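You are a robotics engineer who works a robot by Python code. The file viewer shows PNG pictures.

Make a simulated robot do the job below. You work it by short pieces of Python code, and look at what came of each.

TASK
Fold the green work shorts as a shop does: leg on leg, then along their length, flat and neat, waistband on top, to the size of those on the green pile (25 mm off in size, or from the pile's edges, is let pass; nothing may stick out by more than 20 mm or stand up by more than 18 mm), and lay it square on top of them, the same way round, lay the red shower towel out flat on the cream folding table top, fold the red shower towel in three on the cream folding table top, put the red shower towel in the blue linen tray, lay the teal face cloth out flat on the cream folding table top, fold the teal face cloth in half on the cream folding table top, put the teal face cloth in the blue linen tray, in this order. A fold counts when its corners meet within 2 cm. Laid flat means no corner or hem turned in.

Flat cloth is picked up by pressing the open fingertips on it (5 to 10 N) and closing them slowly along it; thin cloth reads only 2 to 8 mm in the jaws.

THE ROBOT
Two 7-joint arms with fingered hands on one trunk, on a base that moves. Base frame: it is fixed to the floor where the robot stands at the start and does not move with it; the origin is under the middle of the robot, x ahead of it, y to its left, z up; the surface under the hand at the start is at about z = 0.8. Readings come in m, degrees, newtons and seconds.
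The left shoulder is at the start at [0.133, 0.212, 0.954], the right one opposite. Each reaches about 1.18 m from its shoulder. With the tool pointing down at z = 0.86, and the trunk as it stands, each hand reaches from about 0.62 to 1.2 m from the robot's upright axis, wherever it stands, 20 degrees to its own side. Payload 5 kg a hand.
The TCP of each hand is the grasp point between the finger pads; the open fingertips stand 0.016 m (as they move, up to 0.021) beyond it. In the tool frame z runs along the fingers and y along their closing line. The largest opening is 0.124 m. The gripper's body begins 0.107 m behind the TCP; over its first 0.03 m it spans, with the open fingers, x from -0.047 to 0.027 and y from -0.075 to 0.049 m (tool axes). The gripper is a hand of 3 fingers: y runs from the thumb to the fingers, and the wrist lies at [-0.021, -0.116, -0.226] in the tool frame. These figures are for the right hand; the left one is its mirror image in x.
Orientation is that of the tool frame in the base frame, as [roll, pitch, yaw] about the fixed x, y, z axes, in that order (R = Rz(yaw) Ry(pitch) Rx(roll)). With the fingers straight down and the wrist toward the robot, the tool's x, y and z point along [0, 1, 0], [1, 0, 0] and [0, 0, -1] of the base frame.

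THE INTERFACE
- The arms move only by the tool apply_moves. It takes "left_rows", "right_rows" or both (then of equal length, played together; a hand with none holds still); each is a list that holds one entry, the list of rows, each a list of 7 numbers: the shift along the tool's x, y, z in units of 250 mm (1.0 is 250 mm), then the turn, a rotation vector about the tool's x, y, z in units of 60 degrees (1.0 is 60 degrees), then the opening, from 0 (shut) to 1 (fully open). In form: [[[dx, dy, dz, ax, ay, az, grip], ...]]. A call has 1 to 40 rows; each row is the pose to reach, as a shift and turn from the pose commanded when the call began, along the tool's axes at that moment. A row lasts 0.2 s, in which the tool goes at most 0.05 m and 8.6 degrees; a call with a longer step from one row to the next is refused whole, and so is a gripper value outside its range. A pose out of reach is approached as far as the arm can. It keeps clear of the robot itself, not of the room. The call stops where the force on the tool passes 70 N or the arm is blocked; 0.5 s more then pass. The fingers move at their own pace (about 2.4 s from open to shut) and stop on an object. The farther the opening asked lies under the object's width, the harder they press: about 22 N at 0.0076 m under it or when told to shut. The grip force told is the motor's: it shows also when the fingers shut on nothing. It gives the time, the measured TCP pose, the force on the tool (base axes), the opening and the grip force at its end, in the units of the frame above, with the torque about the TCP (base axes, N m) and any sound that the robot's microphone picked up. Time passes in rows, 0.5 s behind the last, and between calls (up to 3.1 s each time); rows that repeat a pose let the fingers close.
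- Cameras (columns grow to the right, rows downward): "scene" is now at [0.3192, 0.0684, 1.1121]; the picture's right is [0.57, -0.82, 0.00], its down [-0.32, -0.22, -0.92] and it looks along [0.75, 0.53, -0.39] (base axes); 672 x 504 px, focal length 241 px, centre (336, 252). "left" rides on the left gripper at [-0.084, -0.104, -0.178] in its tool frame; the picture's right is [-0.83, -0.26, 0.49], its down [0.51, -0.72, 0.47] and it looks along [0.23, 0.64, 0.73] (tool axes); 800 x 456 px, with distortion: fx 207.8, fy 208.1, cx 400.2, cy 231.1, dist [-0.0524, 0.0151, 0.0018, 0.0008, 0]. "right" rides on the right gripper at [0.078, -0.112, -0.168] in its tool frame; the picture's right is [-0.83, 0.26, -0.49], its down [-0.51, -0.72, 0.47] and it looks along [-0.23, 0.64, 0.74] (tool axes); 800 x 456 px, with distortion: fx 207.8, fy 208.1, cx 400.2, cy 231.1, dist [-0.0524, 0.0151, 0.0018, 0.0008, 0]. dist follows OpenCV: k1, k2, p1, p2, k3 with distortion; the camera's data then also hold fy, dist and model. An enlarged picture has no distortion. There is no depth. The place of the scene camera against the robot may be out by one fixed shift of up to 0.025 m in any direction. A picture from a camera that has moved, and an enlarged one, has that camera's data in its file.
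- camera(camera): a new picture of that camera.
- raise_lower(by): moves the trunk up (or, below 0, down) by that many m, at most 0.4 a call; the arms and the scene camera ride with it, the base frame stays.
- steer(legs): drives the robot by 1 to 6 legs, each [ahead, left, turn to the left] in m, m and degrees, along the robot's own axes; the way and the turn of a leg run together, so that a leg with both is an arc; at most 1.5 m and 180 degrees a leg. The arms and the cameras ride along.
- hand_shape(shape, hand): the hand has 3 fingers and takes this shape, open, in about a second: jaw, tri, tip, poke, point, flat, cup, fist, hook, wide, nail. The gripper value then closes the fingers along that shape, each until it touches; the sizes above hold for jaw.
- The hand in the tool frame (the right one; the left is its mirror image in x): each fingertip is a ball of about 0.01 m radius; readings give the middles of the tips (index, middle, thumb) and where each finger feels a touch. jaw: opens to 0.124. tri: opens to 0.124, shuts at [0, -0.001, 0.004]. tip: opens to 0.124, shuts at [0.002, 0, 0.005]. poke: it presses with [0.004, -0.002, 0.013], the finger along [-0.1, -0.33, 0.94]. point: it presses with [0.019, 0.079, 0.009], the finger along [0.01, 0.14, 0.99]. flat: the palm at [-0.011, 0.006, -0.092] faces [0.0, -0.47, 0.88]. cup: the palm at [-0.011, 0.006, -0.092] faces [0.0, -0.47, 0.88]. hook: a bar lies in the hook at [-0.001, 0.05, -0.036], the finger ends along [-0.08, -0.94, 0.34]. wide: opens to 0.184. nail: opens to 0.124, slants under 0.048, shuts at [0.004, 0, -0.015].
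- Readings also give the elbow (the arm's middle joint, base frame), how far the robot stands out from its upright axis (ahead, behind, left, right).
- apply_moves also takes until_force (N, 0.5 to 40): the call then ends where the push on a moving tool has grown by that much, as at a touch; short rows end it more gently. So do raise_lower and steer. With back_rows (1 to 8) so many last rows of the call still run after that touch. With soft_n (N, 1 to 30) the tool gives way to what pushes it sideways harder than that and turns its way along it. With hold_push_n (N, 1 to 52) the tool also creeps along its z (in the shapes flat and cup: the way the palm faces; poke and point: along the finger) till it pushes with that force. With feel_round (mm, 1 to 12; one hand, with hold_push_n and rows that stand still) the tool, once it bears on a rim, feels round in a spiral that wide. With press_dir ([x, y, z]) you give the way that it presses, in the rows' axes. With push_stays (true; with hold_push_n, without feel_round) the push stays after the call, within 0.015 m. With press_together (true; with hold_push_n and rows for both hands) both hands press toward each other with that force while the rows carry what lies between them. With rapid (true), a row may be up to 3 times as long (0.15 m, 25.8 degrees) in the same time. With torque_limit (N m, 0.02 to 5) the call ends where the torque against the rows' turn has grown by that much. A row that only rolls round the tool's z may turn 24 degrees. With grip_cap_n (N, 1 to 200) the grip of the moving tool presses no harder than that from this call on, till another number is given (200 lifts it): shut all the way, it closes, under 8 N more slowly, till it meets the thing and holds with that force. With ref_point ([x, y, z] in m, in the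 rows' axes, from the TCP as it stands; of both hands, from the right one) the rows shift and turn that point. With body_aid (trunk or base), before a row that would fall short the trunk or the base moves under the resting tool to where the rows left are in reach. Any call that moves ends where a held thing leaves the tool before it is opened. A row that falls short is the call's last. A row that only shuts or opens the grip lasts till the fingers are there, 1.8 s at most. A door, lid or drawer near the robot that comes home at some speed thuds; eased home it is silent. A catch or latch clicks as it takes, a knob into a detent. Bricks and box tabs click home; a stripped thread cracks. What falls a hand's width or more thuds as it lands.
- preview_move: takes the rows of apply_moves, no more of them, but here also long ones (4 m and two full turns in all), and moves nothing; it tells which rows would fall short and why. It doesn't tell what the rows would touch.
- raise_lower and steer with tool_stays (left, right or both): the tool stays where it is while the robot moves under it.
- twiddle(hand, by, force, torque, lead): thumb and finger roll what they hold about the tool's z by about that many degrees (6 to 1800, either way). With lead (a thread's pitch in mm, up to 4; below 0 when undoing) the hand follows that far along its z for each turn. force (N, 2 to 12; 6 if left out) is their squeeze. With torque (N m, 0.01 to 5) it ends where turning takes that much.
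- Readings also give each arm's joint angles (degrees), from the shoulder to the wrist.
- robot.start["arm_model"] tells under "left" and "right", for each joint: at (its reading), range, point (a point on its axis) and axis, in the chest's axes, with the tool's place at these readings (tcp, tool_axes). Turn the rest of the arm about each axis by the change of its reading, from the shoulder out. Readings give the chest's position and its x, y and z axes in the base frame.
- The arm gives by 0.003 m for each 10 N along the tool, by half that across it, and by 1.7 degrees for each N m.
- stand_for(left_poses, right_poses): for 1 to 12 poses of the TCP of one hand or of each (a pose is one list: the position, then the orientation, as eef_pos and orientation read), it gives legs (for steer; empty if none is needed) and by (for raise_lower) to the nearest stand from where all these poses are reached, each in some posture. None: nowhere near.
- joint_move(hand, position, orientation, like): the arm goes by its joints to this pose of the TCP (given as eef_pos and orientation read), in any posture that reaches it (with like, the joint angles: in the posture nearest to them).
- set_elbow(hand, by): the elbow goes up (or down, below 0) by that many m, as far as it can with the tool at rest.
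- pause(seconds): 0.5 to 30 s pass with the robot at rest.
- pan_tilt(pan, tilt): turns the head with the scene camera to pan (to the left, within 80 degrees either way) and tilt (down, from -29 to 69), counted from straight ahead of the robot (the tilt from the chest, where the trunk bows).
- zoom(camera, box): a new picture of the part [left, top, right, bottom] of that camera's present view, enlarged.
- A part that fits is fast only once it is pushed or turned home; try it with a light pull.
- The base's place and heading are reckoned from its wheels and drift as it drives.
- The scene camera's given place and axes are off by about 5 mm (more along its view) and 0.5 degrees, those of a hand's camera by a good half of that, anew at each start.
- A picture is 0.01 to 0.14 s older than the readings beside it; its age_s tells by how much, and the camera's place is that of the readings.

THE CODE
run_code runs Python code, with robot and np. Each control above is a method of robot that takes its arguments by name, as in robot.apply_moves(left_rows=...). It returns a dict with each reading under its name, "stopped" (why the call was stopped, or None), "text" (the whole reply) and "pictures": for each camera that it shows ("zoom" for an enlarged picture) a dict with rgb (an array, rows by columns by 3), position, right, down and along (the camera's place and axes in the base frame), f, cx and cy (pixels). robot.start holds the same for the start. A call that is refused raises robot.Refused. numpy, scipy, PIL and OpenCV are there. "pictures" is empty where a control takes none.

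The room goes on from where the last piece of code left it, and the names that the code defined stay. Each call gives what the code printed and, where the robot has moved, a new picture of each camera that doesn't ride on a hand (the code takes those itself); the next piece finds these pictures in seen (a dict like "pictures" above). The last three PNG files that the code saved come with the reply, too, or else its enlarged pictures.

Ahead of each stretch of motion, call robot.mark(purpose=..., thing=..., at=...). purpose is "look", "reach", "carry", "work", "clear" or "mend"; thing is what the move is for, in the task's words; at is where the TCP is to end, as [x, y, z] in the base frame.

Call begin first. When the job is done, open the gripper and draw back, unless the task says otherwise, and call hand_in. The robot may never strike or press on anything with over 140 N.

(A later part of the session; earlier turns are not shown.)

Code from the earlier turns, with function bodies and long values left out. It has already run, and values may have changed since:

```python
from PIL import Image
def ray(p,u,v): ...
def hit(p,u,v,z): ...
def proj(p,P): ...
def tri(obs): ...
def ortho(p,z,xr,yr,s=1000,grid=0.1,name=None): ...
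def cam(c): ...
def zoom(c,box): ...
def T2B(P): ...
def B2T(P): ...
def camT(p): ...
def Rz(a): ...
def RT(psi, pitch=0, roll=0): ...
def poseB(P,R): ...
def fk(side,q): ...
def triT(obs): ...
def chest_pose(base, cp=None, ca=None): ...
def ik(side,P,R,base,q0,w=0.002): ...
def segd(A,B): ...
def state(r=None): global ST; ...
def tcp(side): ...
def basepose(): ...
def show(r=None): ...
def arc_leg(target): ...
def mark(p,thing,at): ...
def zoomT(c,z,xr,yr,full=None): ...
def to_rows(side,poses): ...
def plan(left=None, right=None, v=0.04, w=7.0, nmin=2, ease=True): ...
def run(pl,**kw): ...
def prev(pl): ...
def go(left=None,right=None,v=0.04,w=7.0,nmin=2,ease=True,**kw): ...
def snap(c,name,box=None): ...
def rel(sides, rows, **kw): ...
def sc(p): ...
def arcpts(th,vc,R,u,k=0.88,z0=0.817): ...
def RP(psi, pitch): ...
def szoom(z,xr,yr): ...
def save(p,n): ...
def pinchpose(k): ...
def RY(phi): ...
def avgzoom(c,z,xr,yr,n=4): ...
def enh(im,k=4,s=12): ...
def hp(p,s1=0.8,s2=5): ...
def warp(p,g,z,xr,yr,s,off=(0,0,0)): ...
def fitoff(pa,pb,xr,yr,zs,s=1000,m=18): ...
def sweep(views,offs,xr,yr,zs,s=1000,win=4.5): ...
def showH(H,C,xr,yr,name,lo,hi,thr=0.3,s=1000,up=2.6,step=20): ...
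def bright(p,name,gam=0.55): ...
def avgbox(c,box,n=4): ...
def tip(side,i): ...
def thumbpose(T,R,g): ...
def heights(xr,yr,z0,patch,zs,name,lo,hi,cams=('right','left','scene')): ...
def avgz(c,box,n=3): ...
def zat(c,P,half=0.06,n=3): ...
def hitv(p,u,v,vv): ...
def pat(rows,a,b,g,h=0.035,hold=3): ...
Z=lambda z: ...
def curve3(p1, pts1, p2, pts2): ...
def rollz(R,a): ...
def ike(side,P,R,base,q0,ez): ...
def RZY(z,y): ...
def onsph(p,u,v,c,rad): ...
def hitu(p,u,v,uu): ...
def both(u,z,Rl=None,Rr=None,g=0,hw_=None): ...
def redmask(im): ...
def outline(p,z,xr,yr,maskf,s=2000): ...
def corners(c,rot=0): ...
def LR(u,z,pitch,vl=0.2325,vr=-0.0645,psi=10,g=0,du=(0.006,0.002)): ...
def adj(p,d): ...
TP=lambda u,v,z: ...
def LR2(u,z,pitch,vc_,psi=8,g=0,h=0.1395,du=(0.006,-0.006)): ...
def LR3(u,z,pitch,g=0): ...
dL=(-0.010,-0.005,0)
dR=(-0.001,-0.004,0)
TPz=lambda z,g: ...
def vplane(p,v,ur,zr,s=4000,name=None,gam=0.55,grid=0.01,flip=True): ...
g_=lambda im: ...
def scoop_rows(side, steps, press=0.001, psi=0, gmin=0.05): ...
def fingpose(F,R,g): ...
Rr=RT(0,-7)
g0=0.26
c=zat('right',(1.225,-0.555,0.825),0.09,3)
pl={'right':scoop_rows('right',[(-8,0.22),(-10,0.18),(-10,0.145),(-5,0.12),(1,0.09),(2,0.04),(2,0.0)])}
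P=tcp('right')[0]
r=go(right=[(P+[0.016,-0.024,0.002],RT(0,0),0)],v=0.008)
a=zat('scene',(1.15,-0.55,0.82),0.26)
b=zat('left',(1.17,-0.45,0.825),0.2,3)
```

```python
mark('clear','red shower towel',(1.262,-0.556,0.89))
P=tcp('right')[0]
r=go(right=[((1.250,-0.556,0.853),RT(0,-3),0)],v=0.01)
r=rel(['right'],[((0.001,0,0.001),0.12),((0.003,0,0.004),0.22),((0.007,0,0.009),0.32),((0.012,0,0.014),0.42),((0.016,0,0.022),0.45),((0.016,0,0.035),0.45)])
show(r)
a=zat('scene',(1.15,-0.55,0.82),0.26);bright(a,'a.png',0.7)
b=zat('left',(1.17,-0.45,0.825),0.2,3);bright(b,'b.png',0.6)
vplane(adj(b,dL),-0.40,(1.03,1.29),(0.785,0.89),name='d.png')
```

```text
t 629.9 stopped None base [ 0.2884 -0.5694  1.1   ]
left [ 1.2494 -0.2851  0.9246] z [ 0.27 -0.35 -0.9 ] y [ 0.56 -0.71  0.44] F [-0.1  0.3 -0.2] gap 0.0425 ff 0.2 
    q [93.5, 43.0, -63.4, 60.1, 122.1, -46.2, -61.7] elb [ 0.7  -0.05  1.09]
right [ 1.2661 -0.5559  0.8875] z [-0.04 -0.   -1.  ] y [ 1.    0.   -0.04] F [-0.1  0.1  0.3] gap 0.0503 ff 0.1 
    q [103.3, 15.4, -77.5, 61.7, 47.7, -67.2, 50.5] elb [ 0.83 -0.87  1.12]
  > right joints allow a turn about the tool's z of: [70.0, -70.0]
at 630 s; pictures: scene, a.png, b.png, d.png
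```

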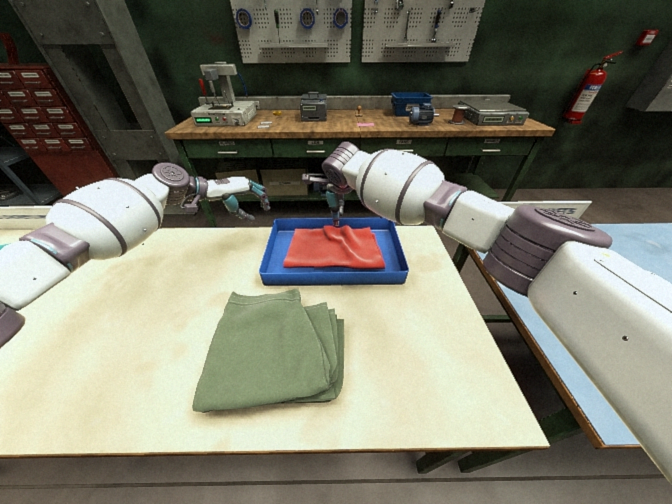

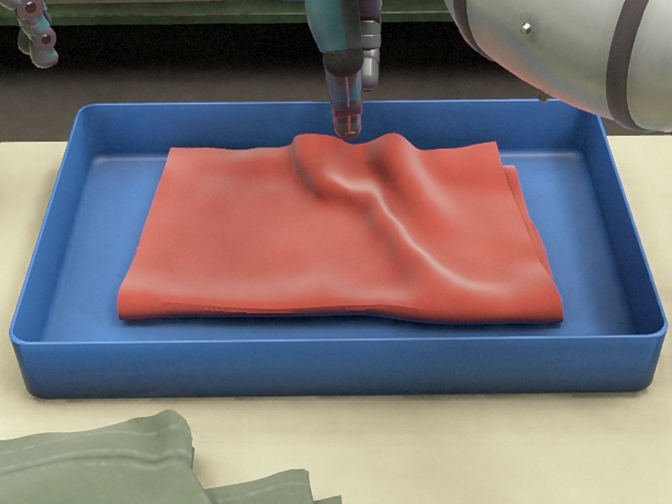

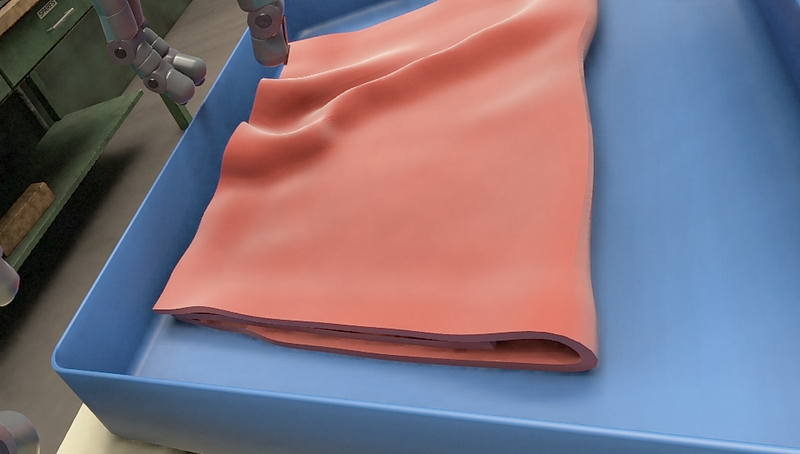

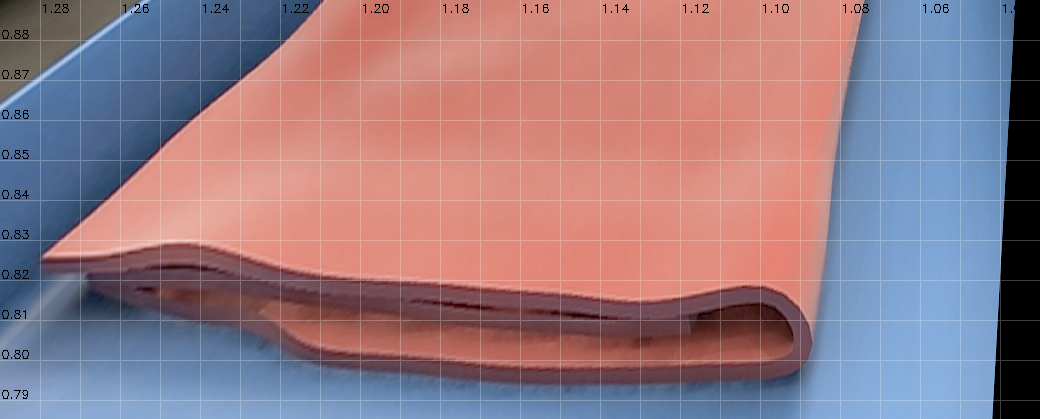

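```python
Rf=RT(0,1.5);g=0.61;vv=-0.428
Pp=np.array([1.187,vv,0.828])
mark('mend','red shower towel',Pp+[-0.03,0,0])
r=go(right=[((1.225,-0.49,0.885),RT(0,0),0.55),(Pp+[0.004,-0.006,0.03],Rf,g),(Pp+[0,0,0.014],Rf,g)],v=0.035)
r=rel(['right'],[((0,0,-0.004*k),g) for k in range(1,7)],until_force=8)
show(r)
for i in range(3): print(tip('right',i))
b=zat('left',(1.18,-0.40,0.825),0.15,3);bright(b,'b.png',0.6)
vplane(adj(b,dL),-0.395,(1.03,1.29),(0.785,0.89),name='d.png')
c=zat('right',(1.18,-0.41,0.82),0.17,3);bright(c,'c.png',0.6)
```

```text
t 633.9 stopped stopped in row 6 (right hand): the force on the tool changed by as much as was asked; the commanded pose now lies on the row's line, as far along as the tool got base [ 0.2885 -0.5694  1.1   ]
left [ 1.2492 -0.2853  0.9249] z [ 0.26 -0.35 -0.9 ] y [ 0.56 -0.71  0.44] F [-0.1  0.4 -0.1] gap 0.0425 ff 0.1 
    q [93.5, 43.0, -63.4, 60.1, 122.2, -46.2, -61.7] elb [ 0.7  -0.05  1.09]
right [ 1.1874 -0.4283  0.8262] z [ 0.02 -0.   -1.  ] y [ 1.   -0.    0.02] F [ 0.6 -0.1  3.1] gap 0.0755 ff 0.1 
    q [98.7, 9.2, -82.7, 69.8, 36.0, -70.3, 67.7] elb [ 0.82 -0.82  1.08]
  > right joints allow a turn about the tool's z of: [80.0, -100.0]
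  > stopped in row 6 (right hand): the force on the tool changed by as much as was asked; the commanded pose now lies on the row's line, as far along as the tool got
[ 1.2364 -0.4207  0.8225]
[ 1.2349 -0.4436  0.8222]
[ 1.1381 -0.4281  0.8221]
at 634 s; pictures: scene, b.png, d.png, c.png
```

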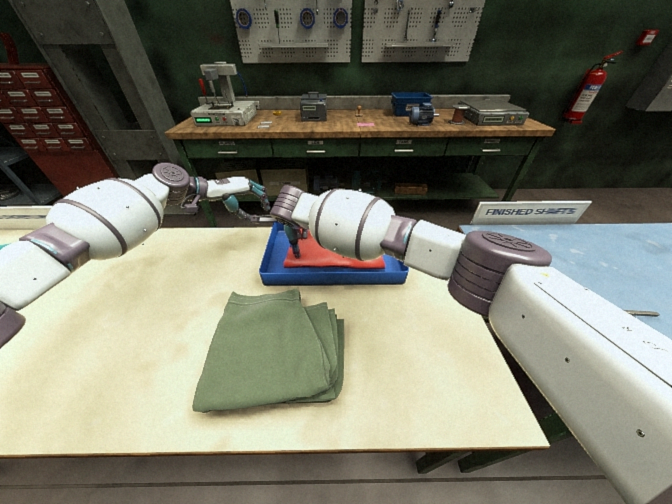

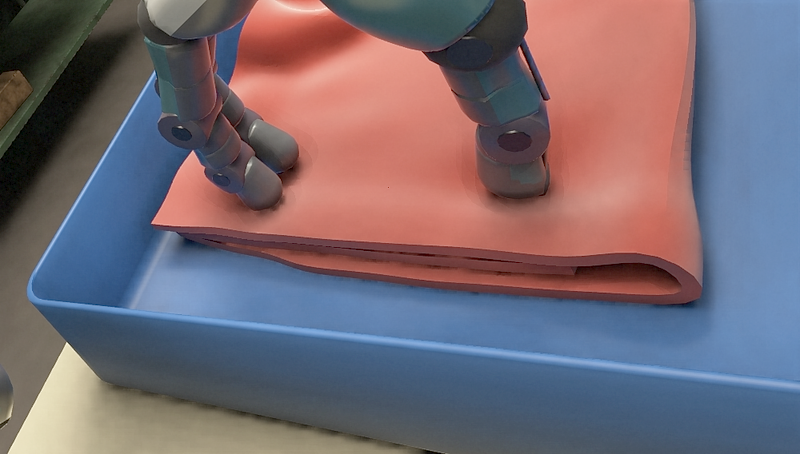

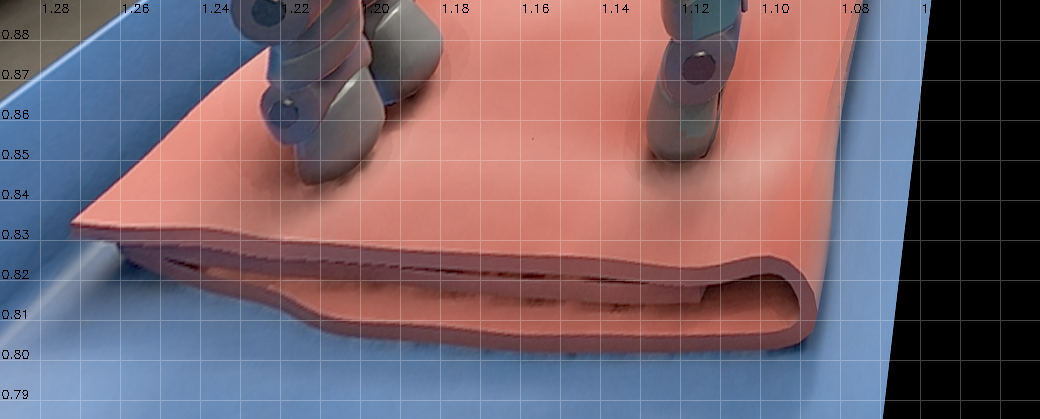

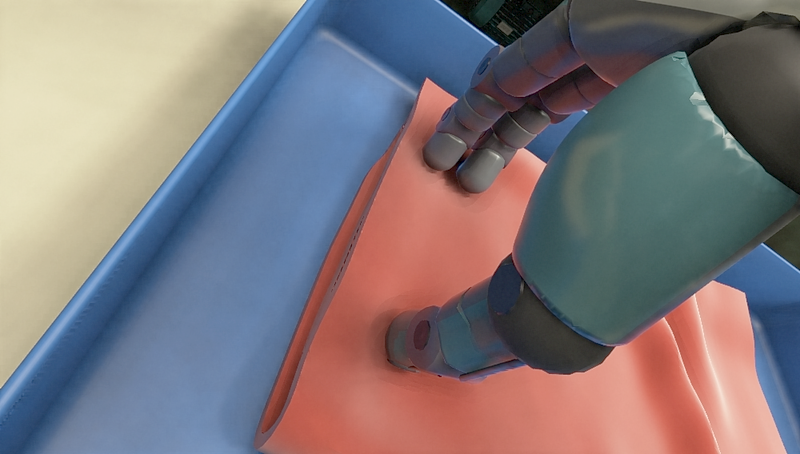

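```python
r=rel(['right'],[((-0.003*k,0.001*k,0),g) for k in range(1,7)],hold_push_n=6)
show(r)
for i in range(3): print(tip('right',i))
b=zat('left',(1.18,-0.40,0.825),0.15,3);bright(b,'b.png',0.6)
vplane(adj(b,dL),-0.395,(1.03,1.29),(0.785,0.89),name='d.png')
```

```text
t 635.5 stopped None base [ 0.2885 -0.5695  1.1   ]
left [ 1.2491 -0.2854  0.9249] z [ 0.26 -0.35 -0.9 ] y [ 0.56 -0.71  0.44] F [-0.1  0.3 -0.2] gap 0.0425 ff 0.1 
    q [93.5, 43.0, -63.4, 60.1, 122.2, -46.2, -61.7] elb [ 0.7  -0.05  1.09]
right [ 1.1703 -0.4229  0.8248] z [ 0.02 -0.   -1.  ] y [ 1.   -0.    0.02] F [ 1.  -1.7  6.4] gap 0.0727 ff 2.8 
    q [98.1, 9.7, -82.7, 72.7, 34.9, -72.0, 69.4] elb [ 0.82 -0.82  1.08]
  > right joints allow a turn about the tool's z of: [80.0, -110.0]
[ 1.2183 -0.4139  0.8215]
[ 1.2177 -0.4382  0.8209]
[ 1.1265 -0.4235  0.8195]
at 636 s; pictures: scene, b.png, d.png
```

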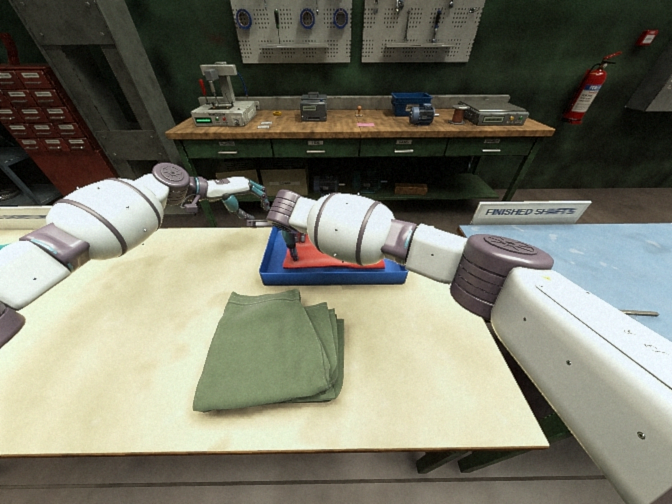

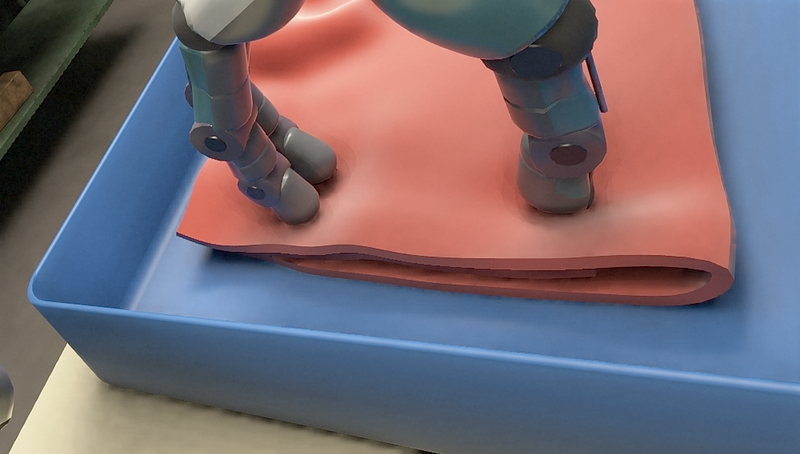

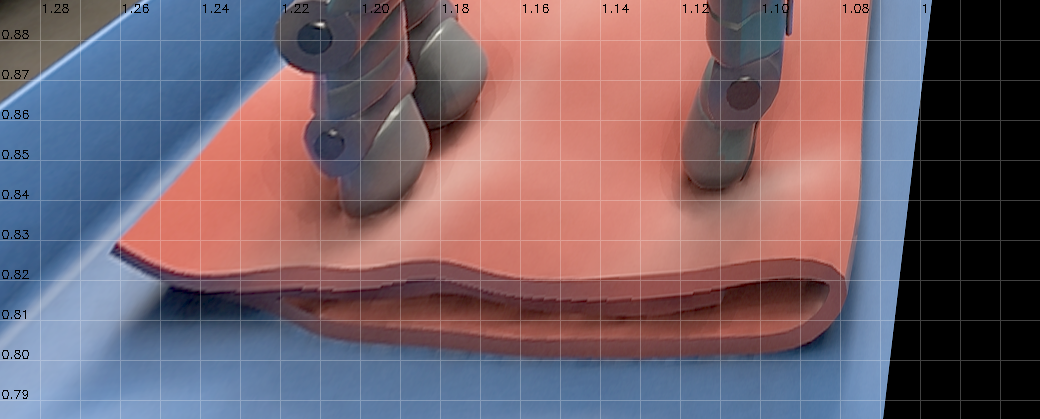

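```python
Rt=RT(0,16);g=0.4
T=np.array([1.150,-0.424,0.826])
mark('mend','red shower towel',thumbpose(T+[-0.028,0,0],Rt,g)[0])
P=tcp('right')[0]
r=go(right=[(P+[0.004,0,0.006],RT(0,3),0.61),(P+[0.005,0,0.018],RT(0,7),0.58),thumbpose(T+[0,0,0.012],Rt,g)],v=0.015,w=5)
r=rel(['right'],[((0,0,-0.004*k),g) for k in range(1,7)],until_force=4.0)
print(tip('right',2),B2T(r['right_force']))
r=rel(['right'],[((-0.004*k,0,0),g) for k in range(1,7)],hold_push_n=4.5)
show(r);print(tip('right',2))
b=zat('left',(1.17,-0.40,0.825),0.15,3);bright(b,'b.png',0.6)
vplane(adj(b,dL),-0.395,(1.03,1.29),(0.785,0.89),name='d.png')
```

```text
[ 1.149  -0.4228  0.8221] [ 0.055  -0.4438  2.4   ]
t 640.5 stopped None base [ 0.2885 -0.5694  1.1   ]
left [ 1.2495 -0.2853  0.9245] z [ 0.27 -0.35 -0.9 ] y [ 0.56 -0.71  0.44] F [-0.1  0.3 -0.2] gap 0.0425 ff 0.1 
    q [93.5, 43.0, -63.4, 60.1, 122.1, -46.2, -61.7] elb [ 0.7  -0.05  1.09]
right [ 1.1611 -0.424   0.8325] z [ 0.28  0.   -0.96] y [ 0.96 -0.    0.28] F [5.9 0.1 6.2] gap 0.0476 ff 0.1 
    q [95.8, 13.1, -85.8, 83.0, 16.6, -72.4, 81.0] elb [ 0.81 -0.85  1.06]
  > right joints allow a turn about the tool's z of: [120.0, -60.0]
[ 1.1311 -0.4222  0.8213]
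at 641 s; pictures: scene, b.png, d.png
```

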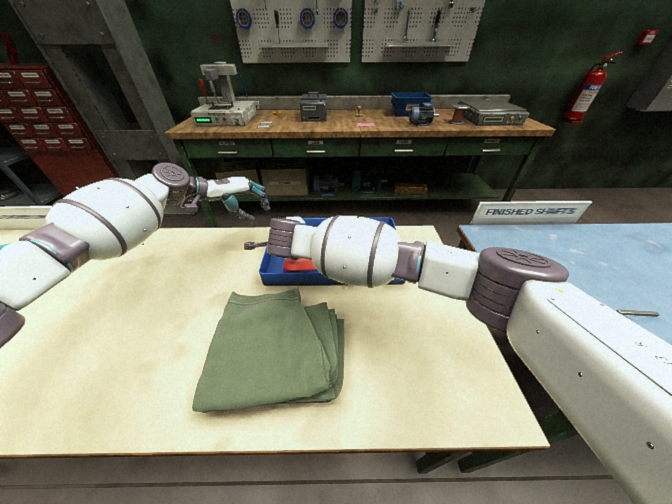

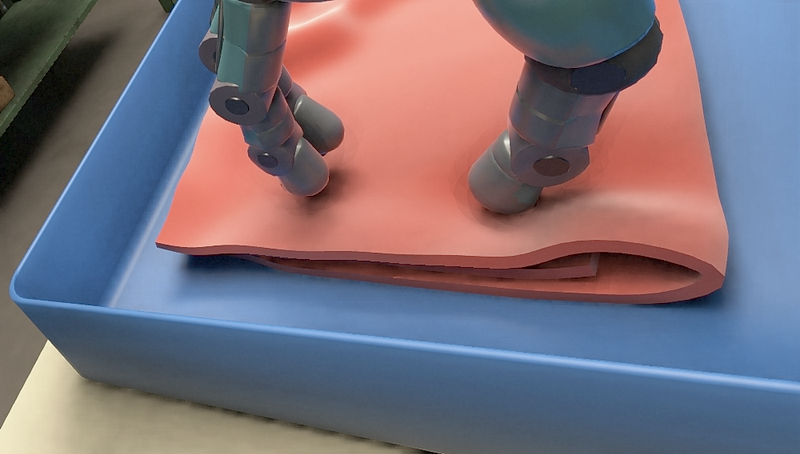

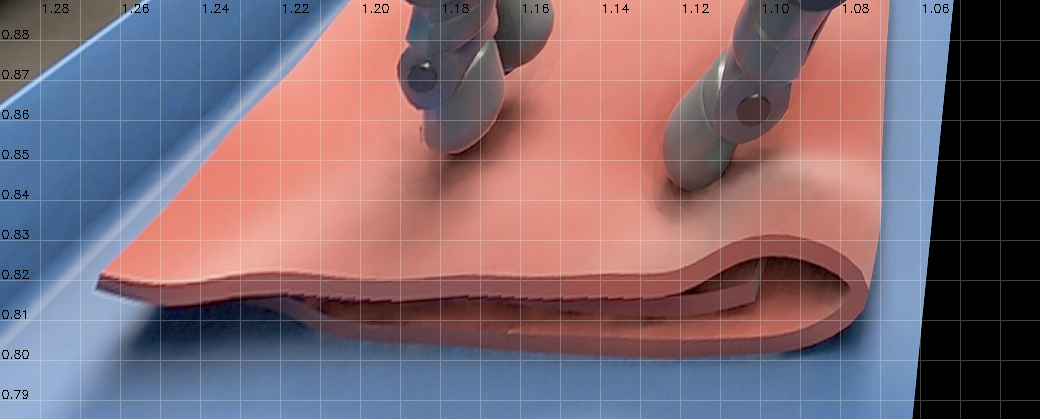

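```python
r=rel(['right'],[((-0.004*k,0,0),g) for k in range(1,5)],hold_push_n=4.5)
show(r);print(tip('right',2))
b=zat('left',(1.17,-0.40,0.825),0.15,3);bright(b,'b.png',0.6)
vplane(adj(b,dL),-0.395,(1.03,1.29),(0.785,0.89),name='d.png')
c=zat('right',(1.16,-0.41,0.82),0.19,3);bright(c,'c.png',0.6)
```

```text
t 641.7 stopped None base [ 0.2885 -0.5694  1.1   ]
left [ 1.2495 -0.2852  0.9246] z [ 0.27 -0.35 -0.9 ] y [ 0.56 -0.71  0.44] F [-0.1  0.3 -0.3] gap 0.0425 ff 0.1 
    q [93.5, 43.0, -63.4, 60.1, 122.1, -46.2, -61.7] elb [ 0.7  -0.05  1.09]
right [ 1.1455 -0.4242  0.8335] z [ 0.28  0.   -0.96] y [ 0.96 -0.    0.28] F [7.4 0.5 8.8] gap 0.0486 ff 0.1 
    q [95.2, 13.9, -85.6, 85.7, 16.0, -74.2, 81.6] elb [ 0.81 -0.86  1.05]
  > right joints allow a turn about the tool's z of: [130.0, -70.0]
[ 1.1123 -0.4245  0.8197]
at 642 s; pictures: scene, b.png, d.png, c.png
```

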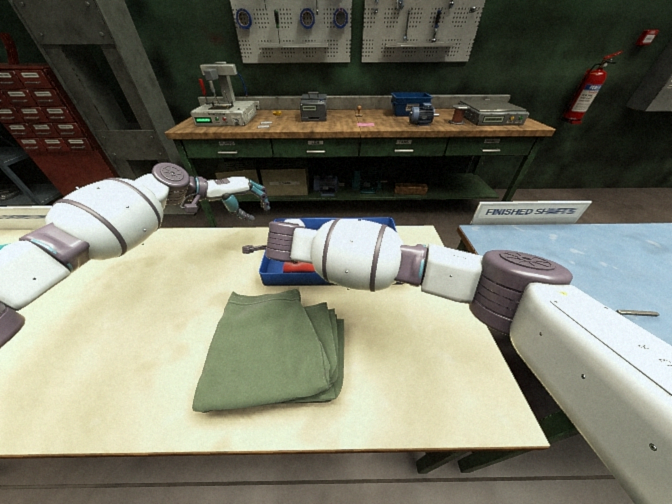

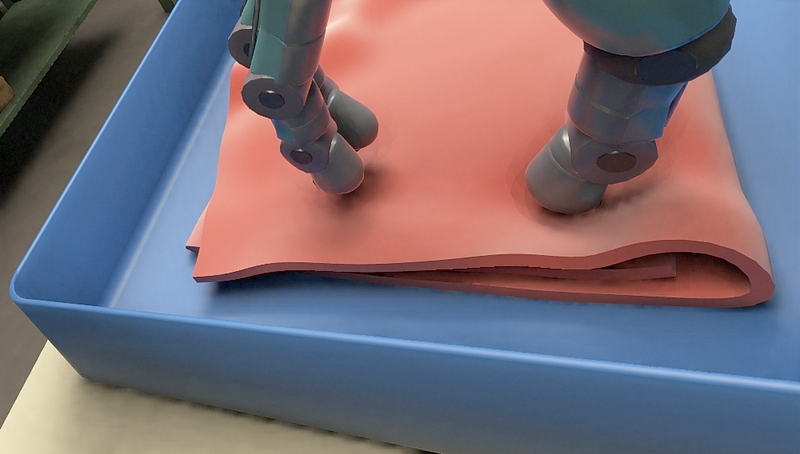

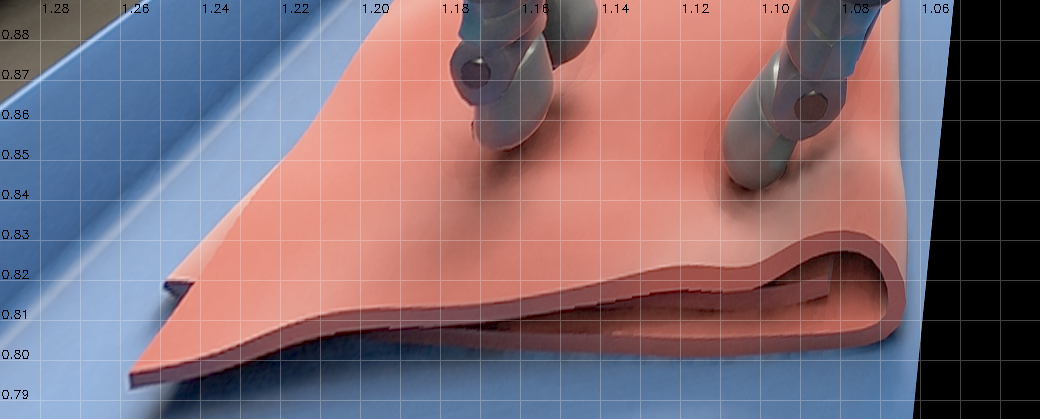

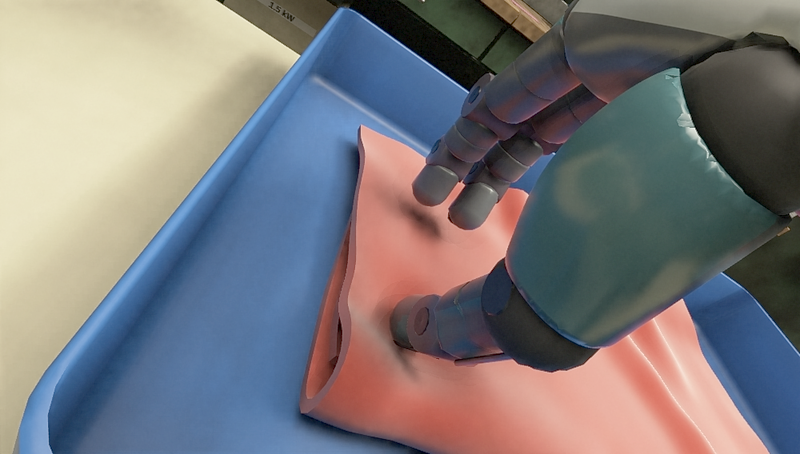

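```python
mark('clear','red shower towel',tcp('right')[0]+[0.01,0,0.035])
r=rel(['right'],[((-0.001,0,0.003),g),((-0.002,0,0.007),g),((-0.001,0,0.015),g),((0.005,0,0.028),g),((0.01,0,0.035),g)])
show(r)
b=zat('left',(1.17,-0.40,0.82),0.15,5);bright(b,'b.png',0.5)
c=zat('right',(1.15,-0.40,0.82),0.15,5);bright(c,'c.png',0.5)
e=zat('left',(1.24,-0.405,0.815),0.05,5);bright(e,'a.png',0.4)
```

```text
t 643.2 stopped None base [ 0.2885 -0.5694  1.1   ]
left [ 1.2496 -0.285   0.9247] z [ 0.27 -0.35 -0.9 ] y [ 0.56 -0.71  0.44] F [-0.3  0.4 -0.3] gap 0.0425 ff 0.0 
    q [93.6, 43.0, -63.4, 60.2, 122.1, -46.2, -61.6] elb [ 0.7  -0.05  1.09]
right [ 1.1535 -0.4236  0.8641] z [ 0.28 -0.   -0.96] y [ 0.96 -0.    0.28] F [-0.1  0.3  0. ] gap 0.0498 ff 0.1 
    q [97.3, 13.9, -84.6, 86.0, 18.4, -75.1, 79.9] elb [ 0.81 -0.85  1.07]
  > right joints allow a turn about the tool's z of: [130.0, -170.0]
at 643 s; pictures: scene, b.png, c.png, a.png
```

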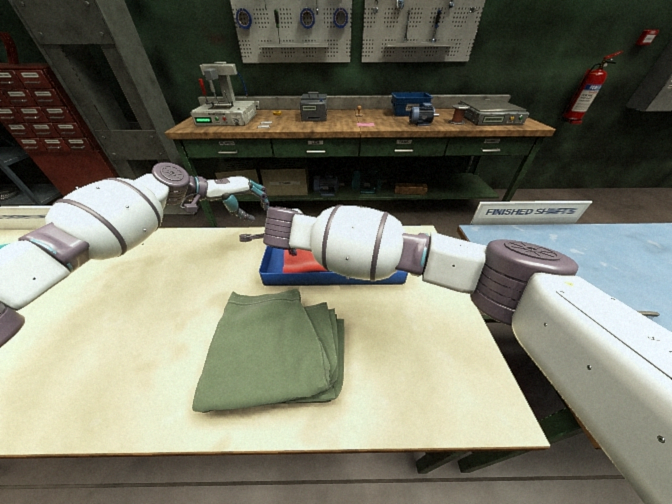

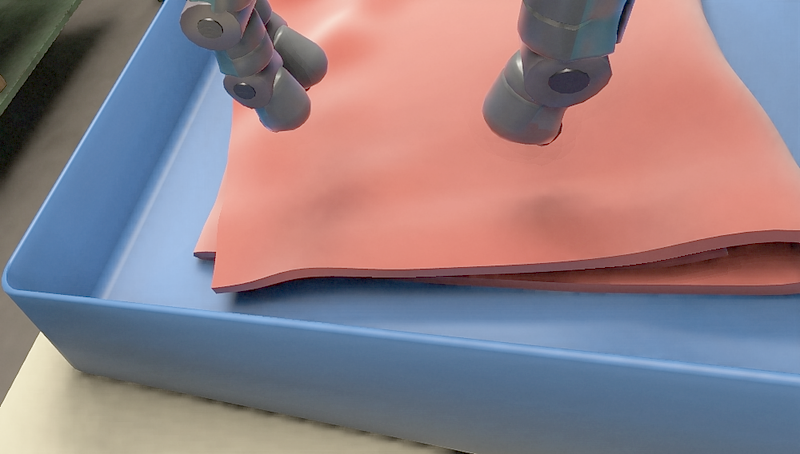

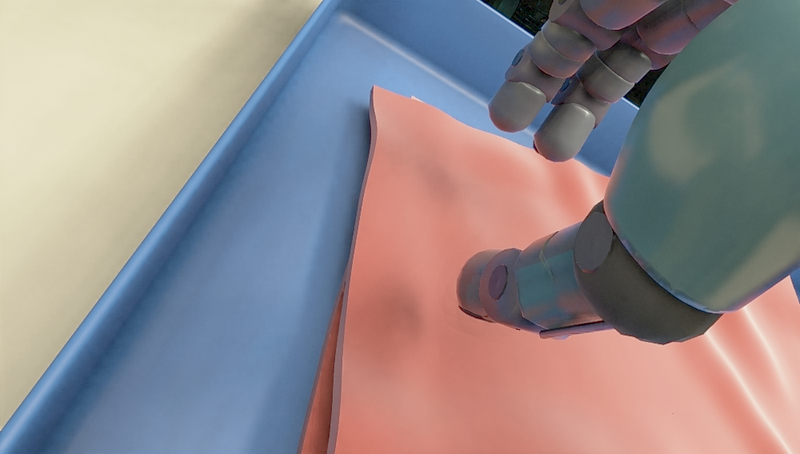

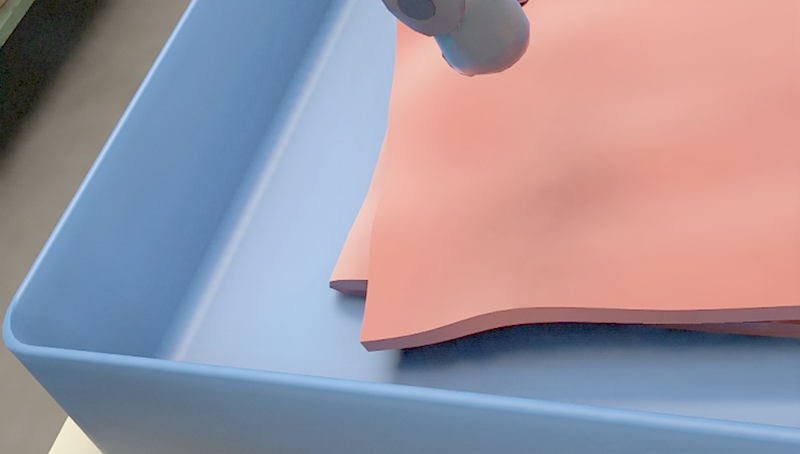

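```python
b0,c0=b,c
bl=adj(b0,(-0.009,-0.001,-0.003))
print('top corner',tri([(bl,212,288),(c0,373,86)]))
print('E',tri([(bl,194,252),(c0,412,97)]))
b=zat('left',(1.085,-0.40,0.82),0.07,5);bright(b,'b.png',0.5)
c=zat('right',(1.085,-0.40,0.82),0.08,5);bright(c,'c.png',0.5)
e=zat('left',(1.14,-0.40,0.82),0.2,5);vplane(adj(e,dL),-0.395,(1.02,1.29),(0.785,0.89),name='d.png')
```

```text
top corner (array([ 1.2247, -0.368 ,  0.815 ]), [0.0007, 0.0007])
E (array([ 1.2476, -0.3913,  0.8065]), [0.0004, 0.0004])
at 643 s; pictures: b.png, c.png, d.png
```

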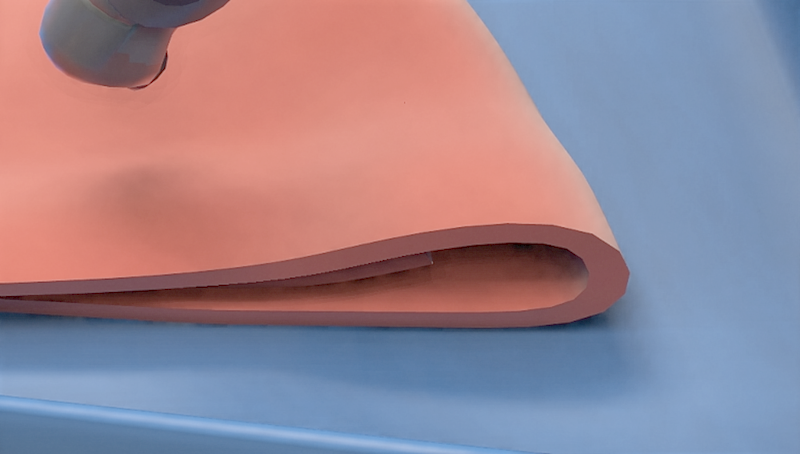

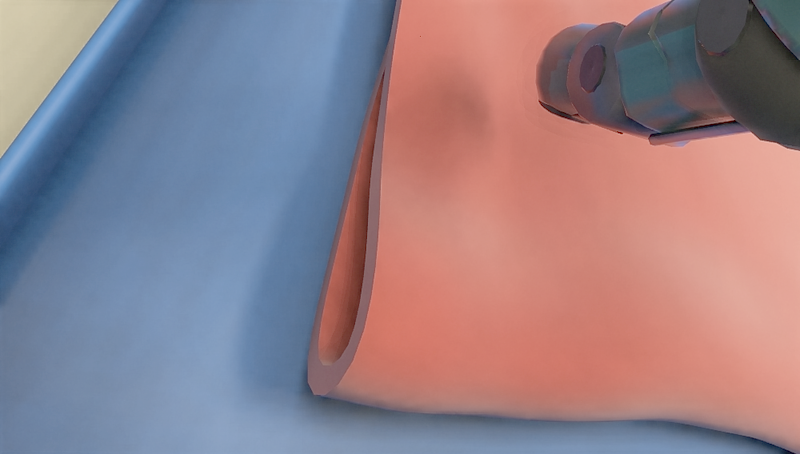

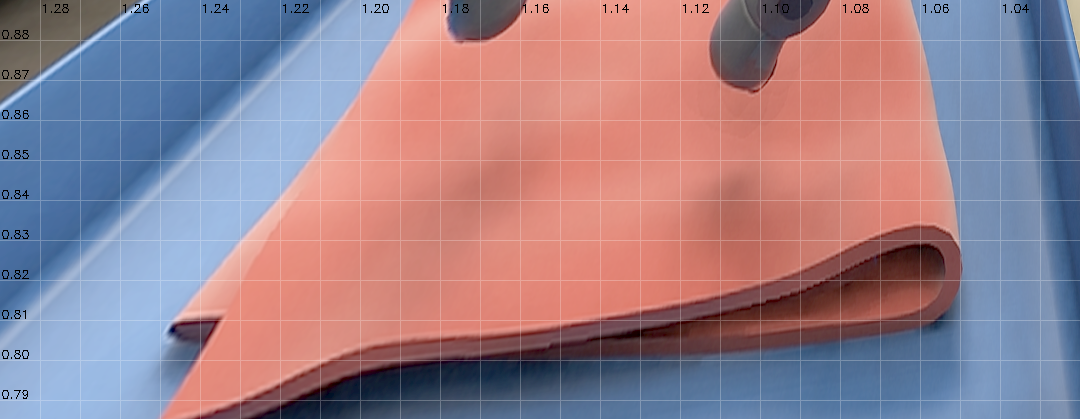

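```python
bl=adj(b,(-0.009,-0.001,-0.003))
print('near nose',tri([(bl,629,274),(c,318,395)]))
print('inner nose',tri([(bl,588,272),(c,330,365)]))
for v in(-0.395,-0.40,-0.405): print('inner corner',v,hitv(bl,432,266,v))
top=curve3(bl,[(610,270),(560,236),(500,233),(400,244),(300,267),(150,282),(20,289)],c,[(324,380),(345,360),(362,320),(371,260),(375,200),(380,130),(389,60),(398,0)])
print(np.array(top))
bot=curve3(bl,[(610,275),(580,305),(520,319),(400,319),(300,317),(150,313),(20,306)],c,[(324,380),(313,355),(318,320),(331,260),(346,200),(364,130),(384,60)])
print(np.array(bot))
```

```text
near nose (array([ 1.0517, -0.3919,  0.8197]), [0.0015, 0.0015])
inner nose (array([ 1.056 , -0.3923,  0.8194]), [0.0017, 0.0017])
inner corner -0.395 [ 1.0726 -0.395   0.8142]
inner corner -0.4 [ 1.0732 -0.4     0.8079]
inner corner -0.405 [ 1.0738 -0.405   0.8016]
[[ 1.0535 -0.3918  0.8206]
 [ 1.0569 -0.3937  0.8245]
 [ 1.0635 -0.3956  0.8225]
 [ 1.0759 -0.3954  0.8193]
 [ 1.0901 -0.3949  0.8124]
 [ 1.1126 -0.3903  0.8114]
 [ 1.1345 -0.3863  0.812 ]]
[[ 1.0538 -0.3921  0.8192]
 [ 1.0577 -0.3965  0.8056]
 [ 1.0638 -0.3993  0.7953]
 [ 1.0785 -0.3931  0.8014]
 [ 1.092  -0.392   0.8014]
 [ 1.1149 -0.3905  0.8013]
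 [ 1.1387 -0.3931  0.7939]]
at 643 s; pictures: none, as the robot has not moved
```

```python
Rf=RT(0,-7);g=0.5
F=np.array([1.203,-0.398,0.826])
mark('mend','red shower towel',fingpose(F+[0.016,-0.018,0],Rf,g)[0])
r=go(right=[fingpose(F+[0,-0.003,0.028],RT(0,0),g),fingpose(F+[0,0,0.008],Rf,g)],v=0.02,w=6)
r=rel(['right'],[((0,0,-0.003*k),g) for k in range(1,7)],until_force=1.5)
print(tip('right',0),tip('right',1),B2T(r['right_force']))
r=rel(['right'],[((0.004*k,-0.0045*k,0),g) for k in range(1,5)])
show(r);print(tip('right',0))
b=zat('left',(1.15,-0.40,0.82),0.18,3);bright(b,'b.png',0.5)
c=zat('right',(1.17,-0.42,0.82),0.19,3);bright(c,'c.png',0.5)
vplane(adj(b,dL),-0.392,(1.02,1.29),(0.785,0.89),name='d.png')
```

```text
[ 1.2005 -0.39    0.8221] [ 1.2016 -0.4144  0.8218] [-0.1885  0.0668  1.8   ]
t 647.9 stopped None base [ 0.2885 -0.5695  1.1   ]
left [ 1.2494 -0.2851  0.9248] z [ 0.27 -0.35 -0.9 ] y [ 0.56 -0.71  0.44] F [ 0.1  0.3 -0.2] gap 0.0425 ff 0.1 
    q [93.6, 43.1, -63.4, 60.2, 122.1, -46.2, -61.6] elb [ 0.7  -0.05  1.09]
right [ 1.1787 -0.4157  0.8319] z [-0.12 -0.01 -0.99] y [ 0.99  0.   -0.12] F [-1.3  0.7  1.4] gap 0.0622 ff 0.1 
    q [98.7, 5.9, -78.3, 64.2, 42.8, -74.3, 60.3] elb [ 0.82 -0.79  1.08]
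  > right joints allow a turn about the tool's z of: [70.0, -90.0]
[ 1.2187 -0.4069  0.8223]
at 648 s; pictures: scene, b.png, c.png, d.png
```

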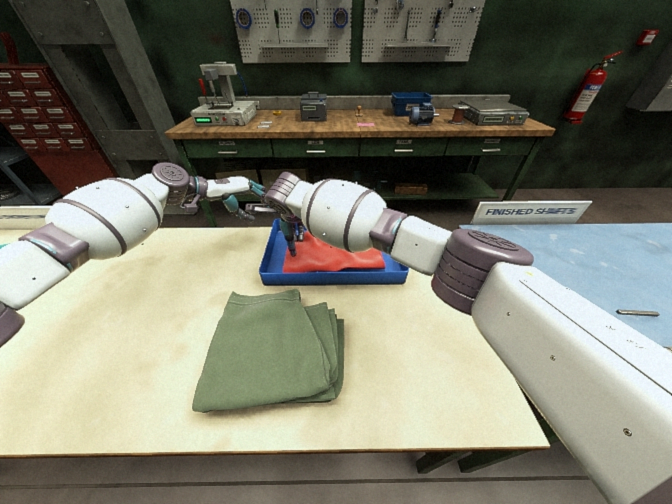

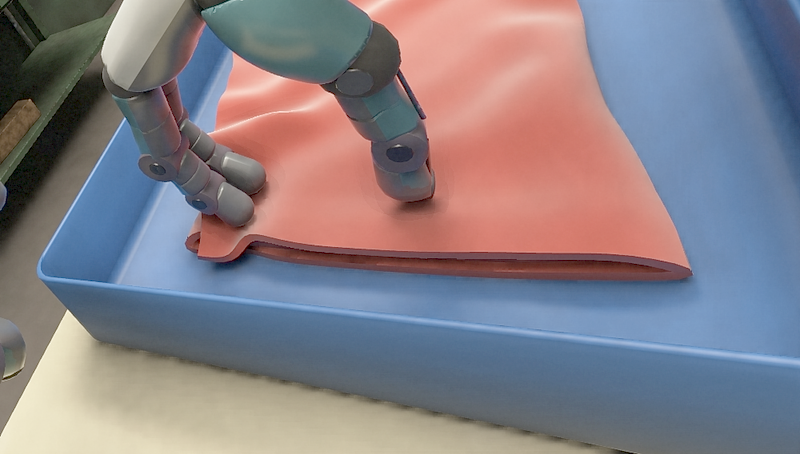

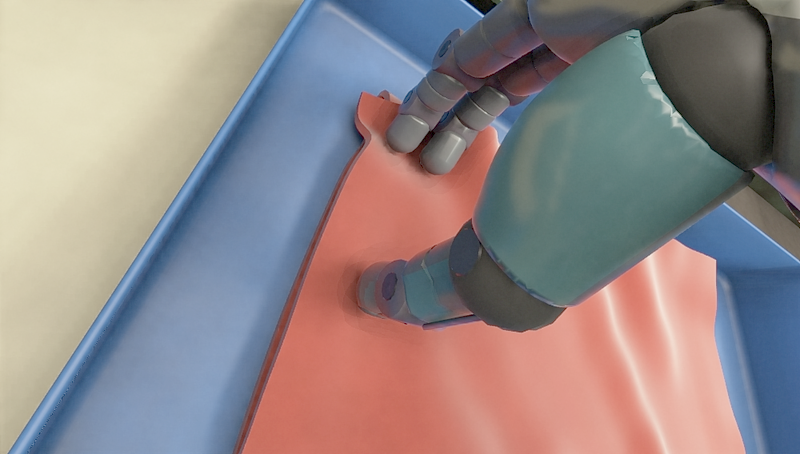

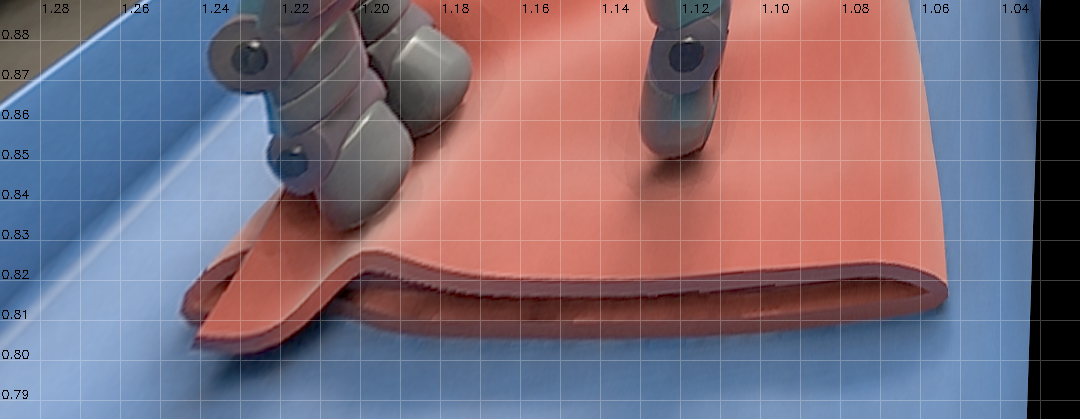

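```python
mark('look','red shower towel',(1.25,-0.81,0.925))
P=tcp('right')[0]
r=go(right=[(P+[0,0,0.012],Rf,g),(P+[0.005,-0.015,0.045],RT(0,-3),g),((1.21,-0.56,0.915),RT(15,6),0.42),((1.25,-0.81,0.925),RT(55,26),0.34)],v=0.04)
show(r)
a=zat('scene',(1.15,-0.55,0.82),0.26,5);bright(a,'a.png',0.7)
b=zat('left',(1.15,-0.40,0.82),0.16,5);bright(b,'b.png',0.5)
c=zat('right',(1.16,-0.70,0.82),0.16,5);bright(c,'c.png',0.5)
```

```text
t 651.0 stopped None base [ 0.2885 -0.5694  1.1   ]
left [ 1.2496 -0.285   0.9246] z [ 0.27 -0.35 -0.9 ] y [ 0.56 -0.71  0.44] F [-0.1  0.1 -0.3] gap 0.0425 ff 0.1 
    q [93.6, 43.0, -63.4, 60.2, 122.1, -46.2, -61.6] elb [ 0.7  -0.05  1.09]
right [ 1.2488 -0.8101  0.9231] z [ 0.25  0.37 -0.9 ] y [0.52 0.73 0.44] F [-0.4  1.1 -0.1] gap 0.0437 ff 0.2 
    q [89.1, 41.1, -54.9, 62.1, 114.7, -49.0, -59.2] elb [ 0.71 -1.07  1.07]
  > right joints allow a turn about the tool's z of: [30.0, -50.0]
at 651 s; pictures: scene, a.png, b.png, c.png
```

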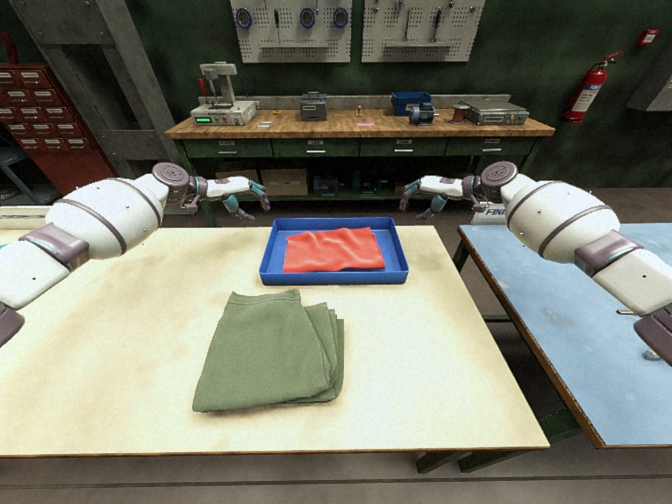

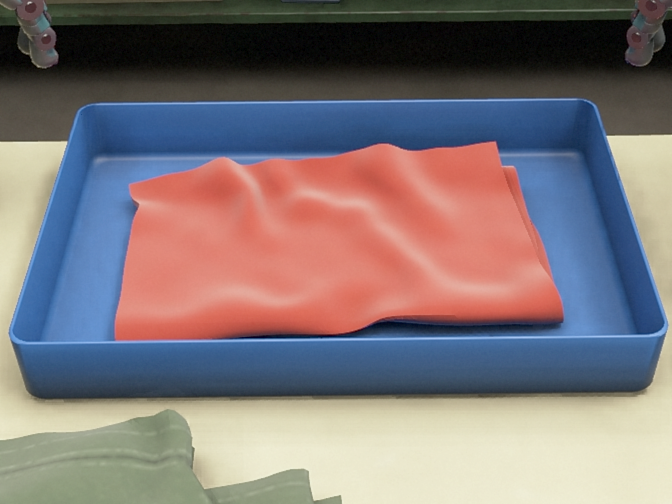

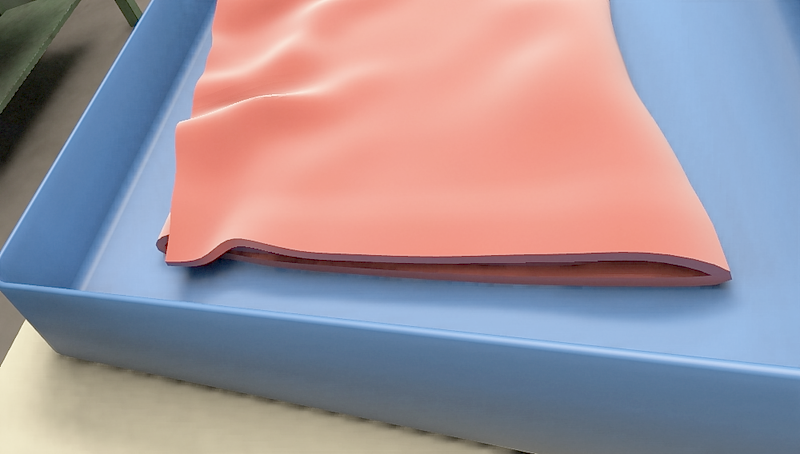

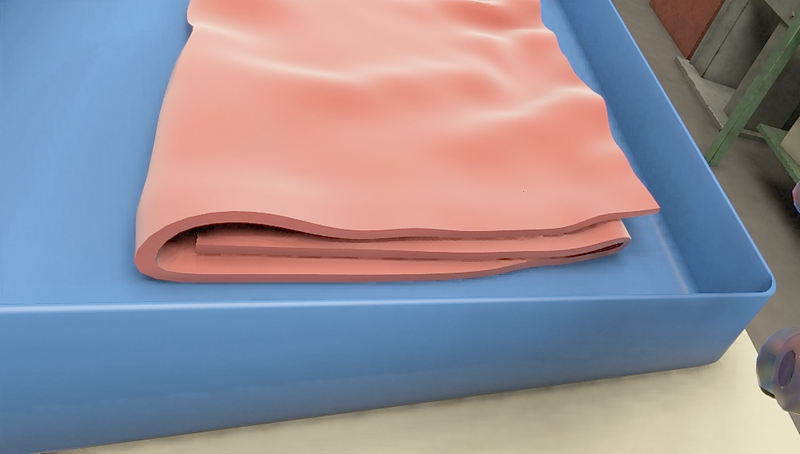

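```python
im=ortho(a,0.815,(1.0,1.32),(-0.79,-0.32),s=2000,grid=0.02);Image.fromarray(g_(im)).save('a.png')
vplane(adj(c,dR),-0.712,(1.04,1.30),(0.785,0.88),name='c.png',flip=False)
bb=zat('left',(1.08,-0.40,0.815),0.06,7);bright(bb,'b.png',0.4)
```

```text
at 651 s; pictures: a.png, c.png, b.png
```

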